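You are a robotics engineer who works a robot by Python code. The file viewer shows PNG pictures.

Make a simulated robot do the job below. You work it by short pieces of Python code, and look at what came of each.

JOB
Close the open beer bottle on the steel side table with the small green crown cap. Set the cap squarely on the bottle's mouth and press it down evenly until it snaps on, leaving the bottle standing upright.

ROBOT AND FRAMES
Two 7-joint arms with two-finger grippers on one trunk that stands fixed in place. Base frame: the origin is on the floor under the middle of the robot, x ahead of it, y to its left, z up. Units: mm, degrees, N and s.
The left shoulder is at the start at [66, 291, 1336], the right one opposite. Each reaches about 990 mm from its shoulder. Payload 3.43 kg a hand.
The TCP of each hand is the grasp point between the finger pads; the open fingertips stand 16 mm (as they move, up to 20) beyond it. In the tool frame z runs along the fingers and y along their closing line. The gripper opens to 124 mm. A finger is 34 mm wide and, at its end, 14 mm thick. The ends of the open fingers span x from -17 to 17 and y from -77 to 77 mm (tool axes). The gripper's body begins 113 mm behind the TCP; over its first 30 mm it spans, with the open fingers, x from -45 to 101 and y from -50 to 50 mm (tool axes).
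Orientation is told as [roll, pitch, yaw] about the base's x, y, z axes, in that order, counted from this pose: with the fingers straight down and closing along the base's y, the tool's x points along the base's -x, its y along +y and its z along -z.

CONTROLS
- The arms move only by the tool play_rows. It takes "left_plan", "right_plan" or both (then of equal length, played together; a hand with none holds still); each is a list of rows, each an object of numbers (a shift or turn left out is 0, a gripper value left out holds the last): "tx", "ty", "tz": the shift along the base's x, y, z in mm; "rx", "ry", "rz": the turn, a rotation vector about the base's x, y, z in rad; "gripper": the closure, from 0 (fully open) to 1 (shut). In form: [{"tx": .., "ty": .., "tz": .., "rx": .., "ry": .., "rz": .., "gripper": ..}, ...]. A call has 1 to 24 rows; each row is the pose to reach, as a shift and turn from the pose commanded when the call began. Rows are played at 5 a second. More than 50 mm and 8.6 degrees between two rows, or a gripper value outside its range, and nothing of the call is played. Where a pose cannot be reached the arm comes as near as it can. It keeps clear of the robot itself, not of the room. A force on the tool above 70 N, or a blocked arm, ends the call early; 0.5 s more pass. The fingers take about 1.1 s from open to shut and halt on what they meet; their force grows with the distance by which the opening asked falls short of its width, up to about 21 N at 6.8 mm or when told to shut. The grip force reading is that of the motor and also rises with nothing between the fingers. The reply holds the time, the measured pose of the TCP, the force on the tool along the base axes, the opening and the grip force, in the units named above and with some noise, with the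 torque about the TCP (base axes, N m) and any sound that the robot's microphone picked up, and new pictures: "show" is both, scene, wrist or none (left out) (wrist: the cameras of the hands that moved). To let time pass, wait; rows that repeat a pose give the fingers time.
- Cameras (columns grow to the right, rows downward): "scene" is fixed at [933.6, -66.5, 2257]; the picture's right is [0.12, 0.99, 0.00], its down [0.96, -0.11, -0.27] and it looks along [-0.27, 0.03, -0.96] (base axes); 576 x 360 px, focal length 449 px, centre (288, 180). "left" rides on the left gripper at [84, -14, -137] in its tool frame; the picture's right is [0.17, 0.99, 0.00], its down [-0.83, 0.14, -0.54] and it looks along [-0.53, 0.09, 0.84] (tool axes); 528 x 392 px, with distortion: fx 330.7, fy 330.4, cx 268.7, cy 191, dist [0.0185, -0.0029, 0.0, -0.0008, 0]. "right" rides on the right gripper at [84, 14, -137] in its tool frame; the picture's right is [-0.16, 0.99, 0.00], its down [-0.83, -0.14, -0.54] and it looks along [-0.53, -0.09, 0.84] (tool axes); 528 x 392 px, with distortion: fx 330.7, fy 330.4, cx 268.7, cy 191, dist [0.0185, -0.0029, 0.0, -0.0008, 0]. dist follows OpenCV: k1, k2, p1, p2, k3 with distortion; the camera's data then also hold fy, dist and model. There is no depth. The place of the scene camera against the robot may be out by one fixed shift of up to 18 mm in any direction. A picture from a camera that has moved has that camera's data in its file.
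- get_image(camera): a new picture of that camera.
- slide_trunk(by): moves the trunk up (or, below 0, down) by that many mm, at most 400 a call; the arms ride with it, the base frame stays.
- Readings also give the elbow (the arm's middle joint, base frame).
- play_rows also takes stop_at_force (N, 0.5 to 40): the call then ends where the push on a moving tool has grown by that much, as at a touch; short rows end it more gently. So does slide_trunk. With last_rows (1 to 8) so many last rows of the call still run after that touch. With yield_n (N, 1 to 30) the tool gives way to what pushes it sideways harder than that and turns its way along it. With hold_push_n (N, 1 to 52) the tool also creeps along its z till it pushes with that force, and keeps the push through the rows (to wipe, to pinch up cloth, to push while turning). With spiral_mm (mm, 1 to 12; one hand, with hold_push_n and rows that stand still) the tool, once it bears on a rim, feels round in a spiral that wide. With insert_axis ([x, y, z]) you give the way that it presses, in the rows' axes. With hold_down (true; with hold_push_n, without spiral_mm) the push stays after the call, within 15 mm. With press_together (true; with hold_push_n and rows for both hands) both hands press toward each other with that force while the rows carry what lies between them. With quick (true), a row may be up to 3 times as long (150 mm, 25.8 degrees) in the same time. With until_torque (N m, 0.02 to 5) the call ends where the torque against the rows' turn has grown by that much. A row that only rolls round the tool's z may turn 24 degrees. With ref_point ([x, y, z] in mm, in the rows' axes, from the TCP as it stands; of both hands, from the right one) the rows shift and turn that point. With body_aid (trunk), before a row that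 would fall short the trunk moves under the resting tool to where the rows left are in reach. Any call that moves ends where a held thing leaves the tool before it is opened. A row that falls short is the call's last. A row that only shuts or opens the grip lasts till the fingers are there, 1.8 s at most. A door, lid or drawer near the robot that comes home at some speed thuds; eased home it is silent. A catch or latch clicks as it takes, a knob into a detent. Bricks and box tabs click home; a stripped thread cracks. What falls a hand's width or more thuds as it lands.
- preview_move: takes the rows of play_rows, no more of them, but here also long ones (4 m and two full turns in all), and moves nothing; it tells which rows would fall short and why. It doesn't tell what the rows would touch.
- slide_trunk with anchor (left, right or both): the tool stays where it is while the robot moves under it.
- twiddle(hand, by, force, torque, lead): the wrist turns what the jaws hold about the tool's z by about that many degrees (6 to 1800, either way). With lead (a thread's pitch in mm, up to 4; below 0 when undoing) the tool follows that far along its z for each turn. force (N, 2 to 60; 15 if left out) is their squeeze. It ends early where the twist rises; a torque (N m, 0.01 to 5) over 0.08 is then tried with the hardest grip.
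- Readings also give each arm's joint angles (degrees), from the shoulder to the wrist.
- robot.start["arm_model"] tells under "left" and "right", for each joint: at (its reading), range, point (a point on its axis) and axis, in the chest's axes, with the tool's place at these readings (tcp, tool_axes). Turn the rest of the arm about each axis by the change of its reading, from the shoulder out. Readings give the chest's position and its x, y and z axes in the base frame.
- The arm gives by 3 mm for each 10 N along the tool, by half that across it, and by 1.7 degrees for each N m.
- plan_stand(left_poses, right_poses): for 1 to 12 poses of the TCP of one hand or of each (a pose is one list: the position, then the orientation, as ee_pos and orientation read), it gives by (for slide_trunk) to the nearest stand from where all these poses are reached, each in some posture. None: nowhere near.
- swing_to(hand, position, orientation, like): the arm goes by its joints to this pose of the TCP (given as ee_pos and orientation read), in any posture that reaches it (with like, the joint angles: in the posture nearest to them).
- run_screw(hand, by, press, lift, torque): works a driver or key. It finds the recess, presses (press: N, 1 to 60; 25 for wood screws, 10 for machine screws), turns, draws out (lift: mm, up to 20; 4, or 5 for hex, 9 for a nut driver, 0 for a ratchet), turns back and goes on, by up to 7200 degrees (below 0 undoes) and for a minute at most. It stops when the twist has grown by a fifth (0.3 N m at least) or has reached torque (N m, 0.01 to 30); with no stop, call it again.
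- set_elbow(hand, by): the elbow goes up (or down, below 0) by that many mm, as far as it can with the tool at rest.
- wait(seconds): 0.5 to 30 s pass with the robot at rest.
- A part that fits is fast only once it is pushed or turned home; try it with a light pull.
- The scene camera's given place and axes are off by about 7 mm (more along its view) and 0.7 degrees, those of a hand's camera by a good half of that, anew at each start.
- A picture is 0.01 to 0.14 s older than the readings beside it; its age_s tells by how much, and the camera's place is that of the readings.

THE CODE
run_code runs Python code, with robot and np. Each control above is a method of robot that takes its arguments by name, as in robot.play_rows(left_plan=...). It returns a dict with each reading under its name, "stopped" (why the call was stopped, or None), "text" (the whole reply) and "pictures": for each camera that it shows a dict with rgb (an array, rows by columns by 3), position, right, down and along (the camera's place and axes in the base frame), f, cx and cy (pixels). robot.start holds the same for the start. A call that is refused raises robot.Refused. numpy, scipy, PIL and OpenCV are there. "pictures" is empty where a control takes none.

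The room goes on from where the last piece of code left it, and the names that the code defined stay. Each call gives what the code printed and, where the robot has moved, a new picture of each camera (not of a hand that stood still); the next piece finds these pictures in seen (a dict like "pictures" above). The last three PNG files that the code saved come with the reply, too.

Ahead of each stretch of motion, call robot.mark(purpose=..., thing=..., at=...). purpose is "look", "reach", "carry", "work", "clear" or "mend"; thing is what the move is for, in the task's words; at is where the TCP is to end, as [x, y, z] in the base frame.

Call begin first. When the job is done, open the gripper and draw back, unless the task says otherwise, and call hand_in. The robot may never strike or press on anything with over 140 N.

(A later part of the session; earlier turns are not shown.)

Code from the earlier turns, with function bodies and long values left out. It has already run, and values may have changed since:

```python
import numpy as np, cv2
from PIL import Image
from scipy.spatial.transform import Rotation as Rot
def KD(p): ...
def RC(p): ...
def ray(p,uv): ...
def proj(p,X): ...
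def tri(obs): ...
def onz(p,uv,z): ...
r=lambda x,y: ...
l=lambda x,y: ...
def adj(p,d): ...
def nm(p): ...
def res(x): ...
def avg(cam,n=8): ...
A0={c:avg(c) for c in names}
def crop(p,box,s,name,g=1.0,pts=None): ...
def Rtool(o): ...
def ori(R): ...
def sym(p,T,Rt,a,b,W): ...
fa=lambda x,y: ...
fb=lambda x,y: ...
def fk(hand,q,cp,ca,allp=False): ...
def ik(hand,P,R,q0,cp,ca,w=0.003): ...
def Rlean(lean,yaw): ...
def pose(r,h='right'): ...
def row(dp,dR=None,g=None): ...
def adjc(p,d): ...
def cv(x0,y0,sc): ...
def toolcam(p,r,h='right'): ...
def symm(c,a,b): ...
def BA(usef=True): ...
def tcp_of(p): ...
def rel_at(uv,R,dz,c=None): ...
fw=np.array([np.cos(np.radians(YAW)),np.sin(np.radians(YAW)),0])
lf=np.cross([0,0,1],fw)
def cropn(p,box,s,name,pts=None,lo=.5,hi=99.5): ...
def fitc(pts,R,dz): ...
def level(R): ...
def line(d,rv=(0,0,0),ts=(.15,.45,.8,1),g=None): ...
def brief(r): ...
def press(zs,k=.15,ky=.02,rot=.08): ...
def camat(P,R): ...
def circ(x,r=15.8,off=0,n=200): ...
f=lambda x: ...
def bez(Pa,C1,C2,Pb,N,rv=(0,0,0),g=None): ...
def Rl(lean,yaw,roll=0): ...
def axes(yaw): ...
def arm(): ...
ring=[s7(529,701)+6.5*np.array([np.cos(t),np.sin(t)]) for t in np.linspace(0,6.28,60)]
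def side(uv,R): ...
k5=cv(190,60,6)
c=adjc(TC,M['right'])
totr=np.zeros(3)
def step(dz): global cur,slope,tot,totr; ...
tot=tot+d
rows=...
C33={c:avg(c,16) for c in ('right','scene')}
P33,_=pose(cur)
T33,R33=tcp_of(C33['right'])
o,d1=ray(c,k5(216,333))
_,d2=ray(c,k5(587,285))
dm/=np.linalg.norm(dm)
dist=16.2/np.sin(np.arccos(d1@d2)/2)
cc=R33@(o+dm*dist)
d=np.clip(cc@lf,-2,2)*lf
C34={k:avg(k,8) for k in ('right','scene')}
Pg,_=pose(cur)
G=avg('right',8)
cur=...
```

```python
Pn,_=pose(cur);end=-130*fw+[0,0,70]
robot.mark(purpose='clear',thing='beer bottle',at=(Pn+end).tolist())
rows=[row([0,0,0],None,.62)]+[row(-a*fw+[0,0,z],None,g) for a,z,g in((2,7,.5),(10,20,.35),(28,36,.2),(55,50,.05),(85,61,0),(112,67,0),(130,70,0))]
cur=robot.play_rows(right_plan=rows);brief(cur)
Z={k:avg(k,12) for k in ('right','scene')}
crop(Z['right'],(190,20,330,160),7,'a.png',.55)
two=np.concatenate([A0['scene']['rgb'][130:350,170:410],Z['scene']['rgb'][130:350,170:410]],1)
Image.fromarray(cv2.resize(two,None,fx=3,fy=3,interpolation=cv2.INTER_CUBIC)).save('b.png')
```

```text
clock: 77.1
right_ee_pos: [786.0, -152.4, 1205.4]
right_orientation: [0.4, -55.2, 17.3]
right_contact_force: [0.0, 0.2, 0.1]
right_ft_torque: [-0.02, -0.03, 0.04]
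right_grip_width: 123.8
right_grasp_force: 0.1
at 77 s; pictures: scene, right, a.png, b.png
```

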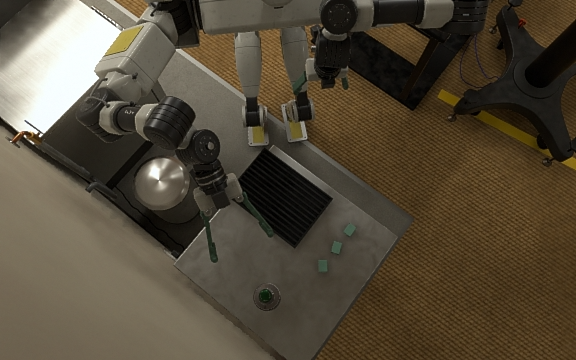

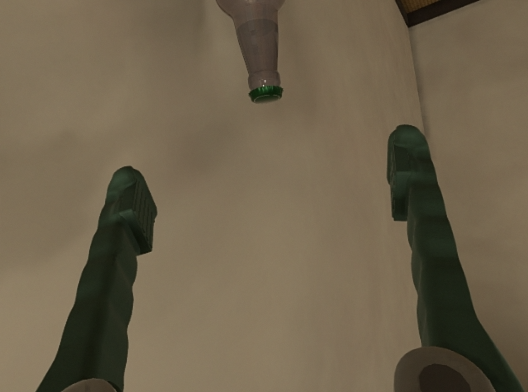

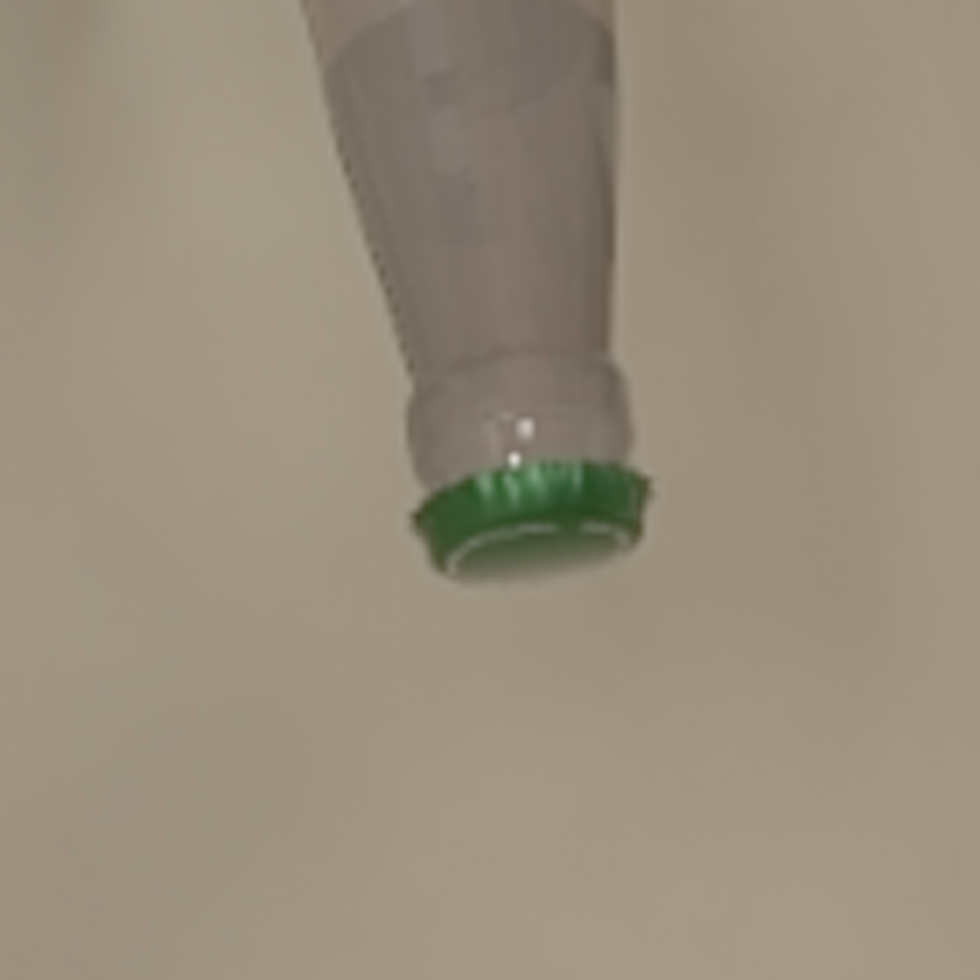

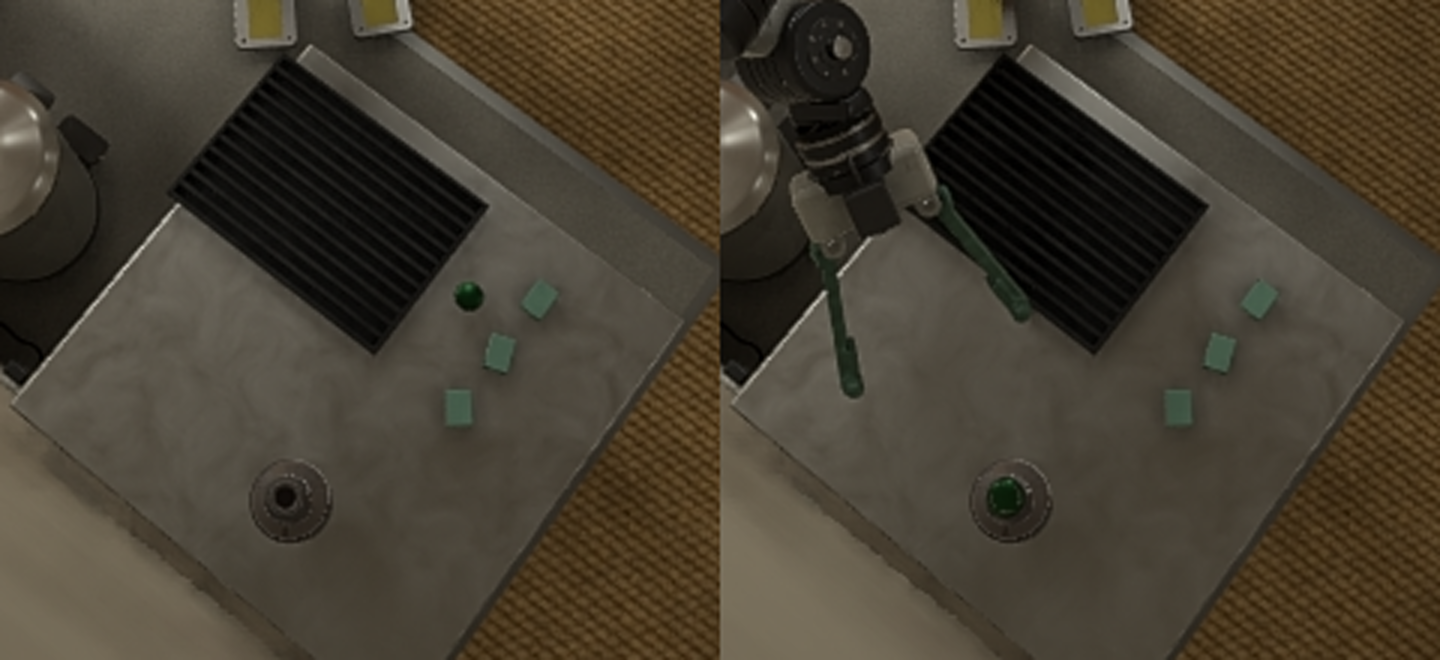

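Request:
hand_in()

```text
Handed in.
```

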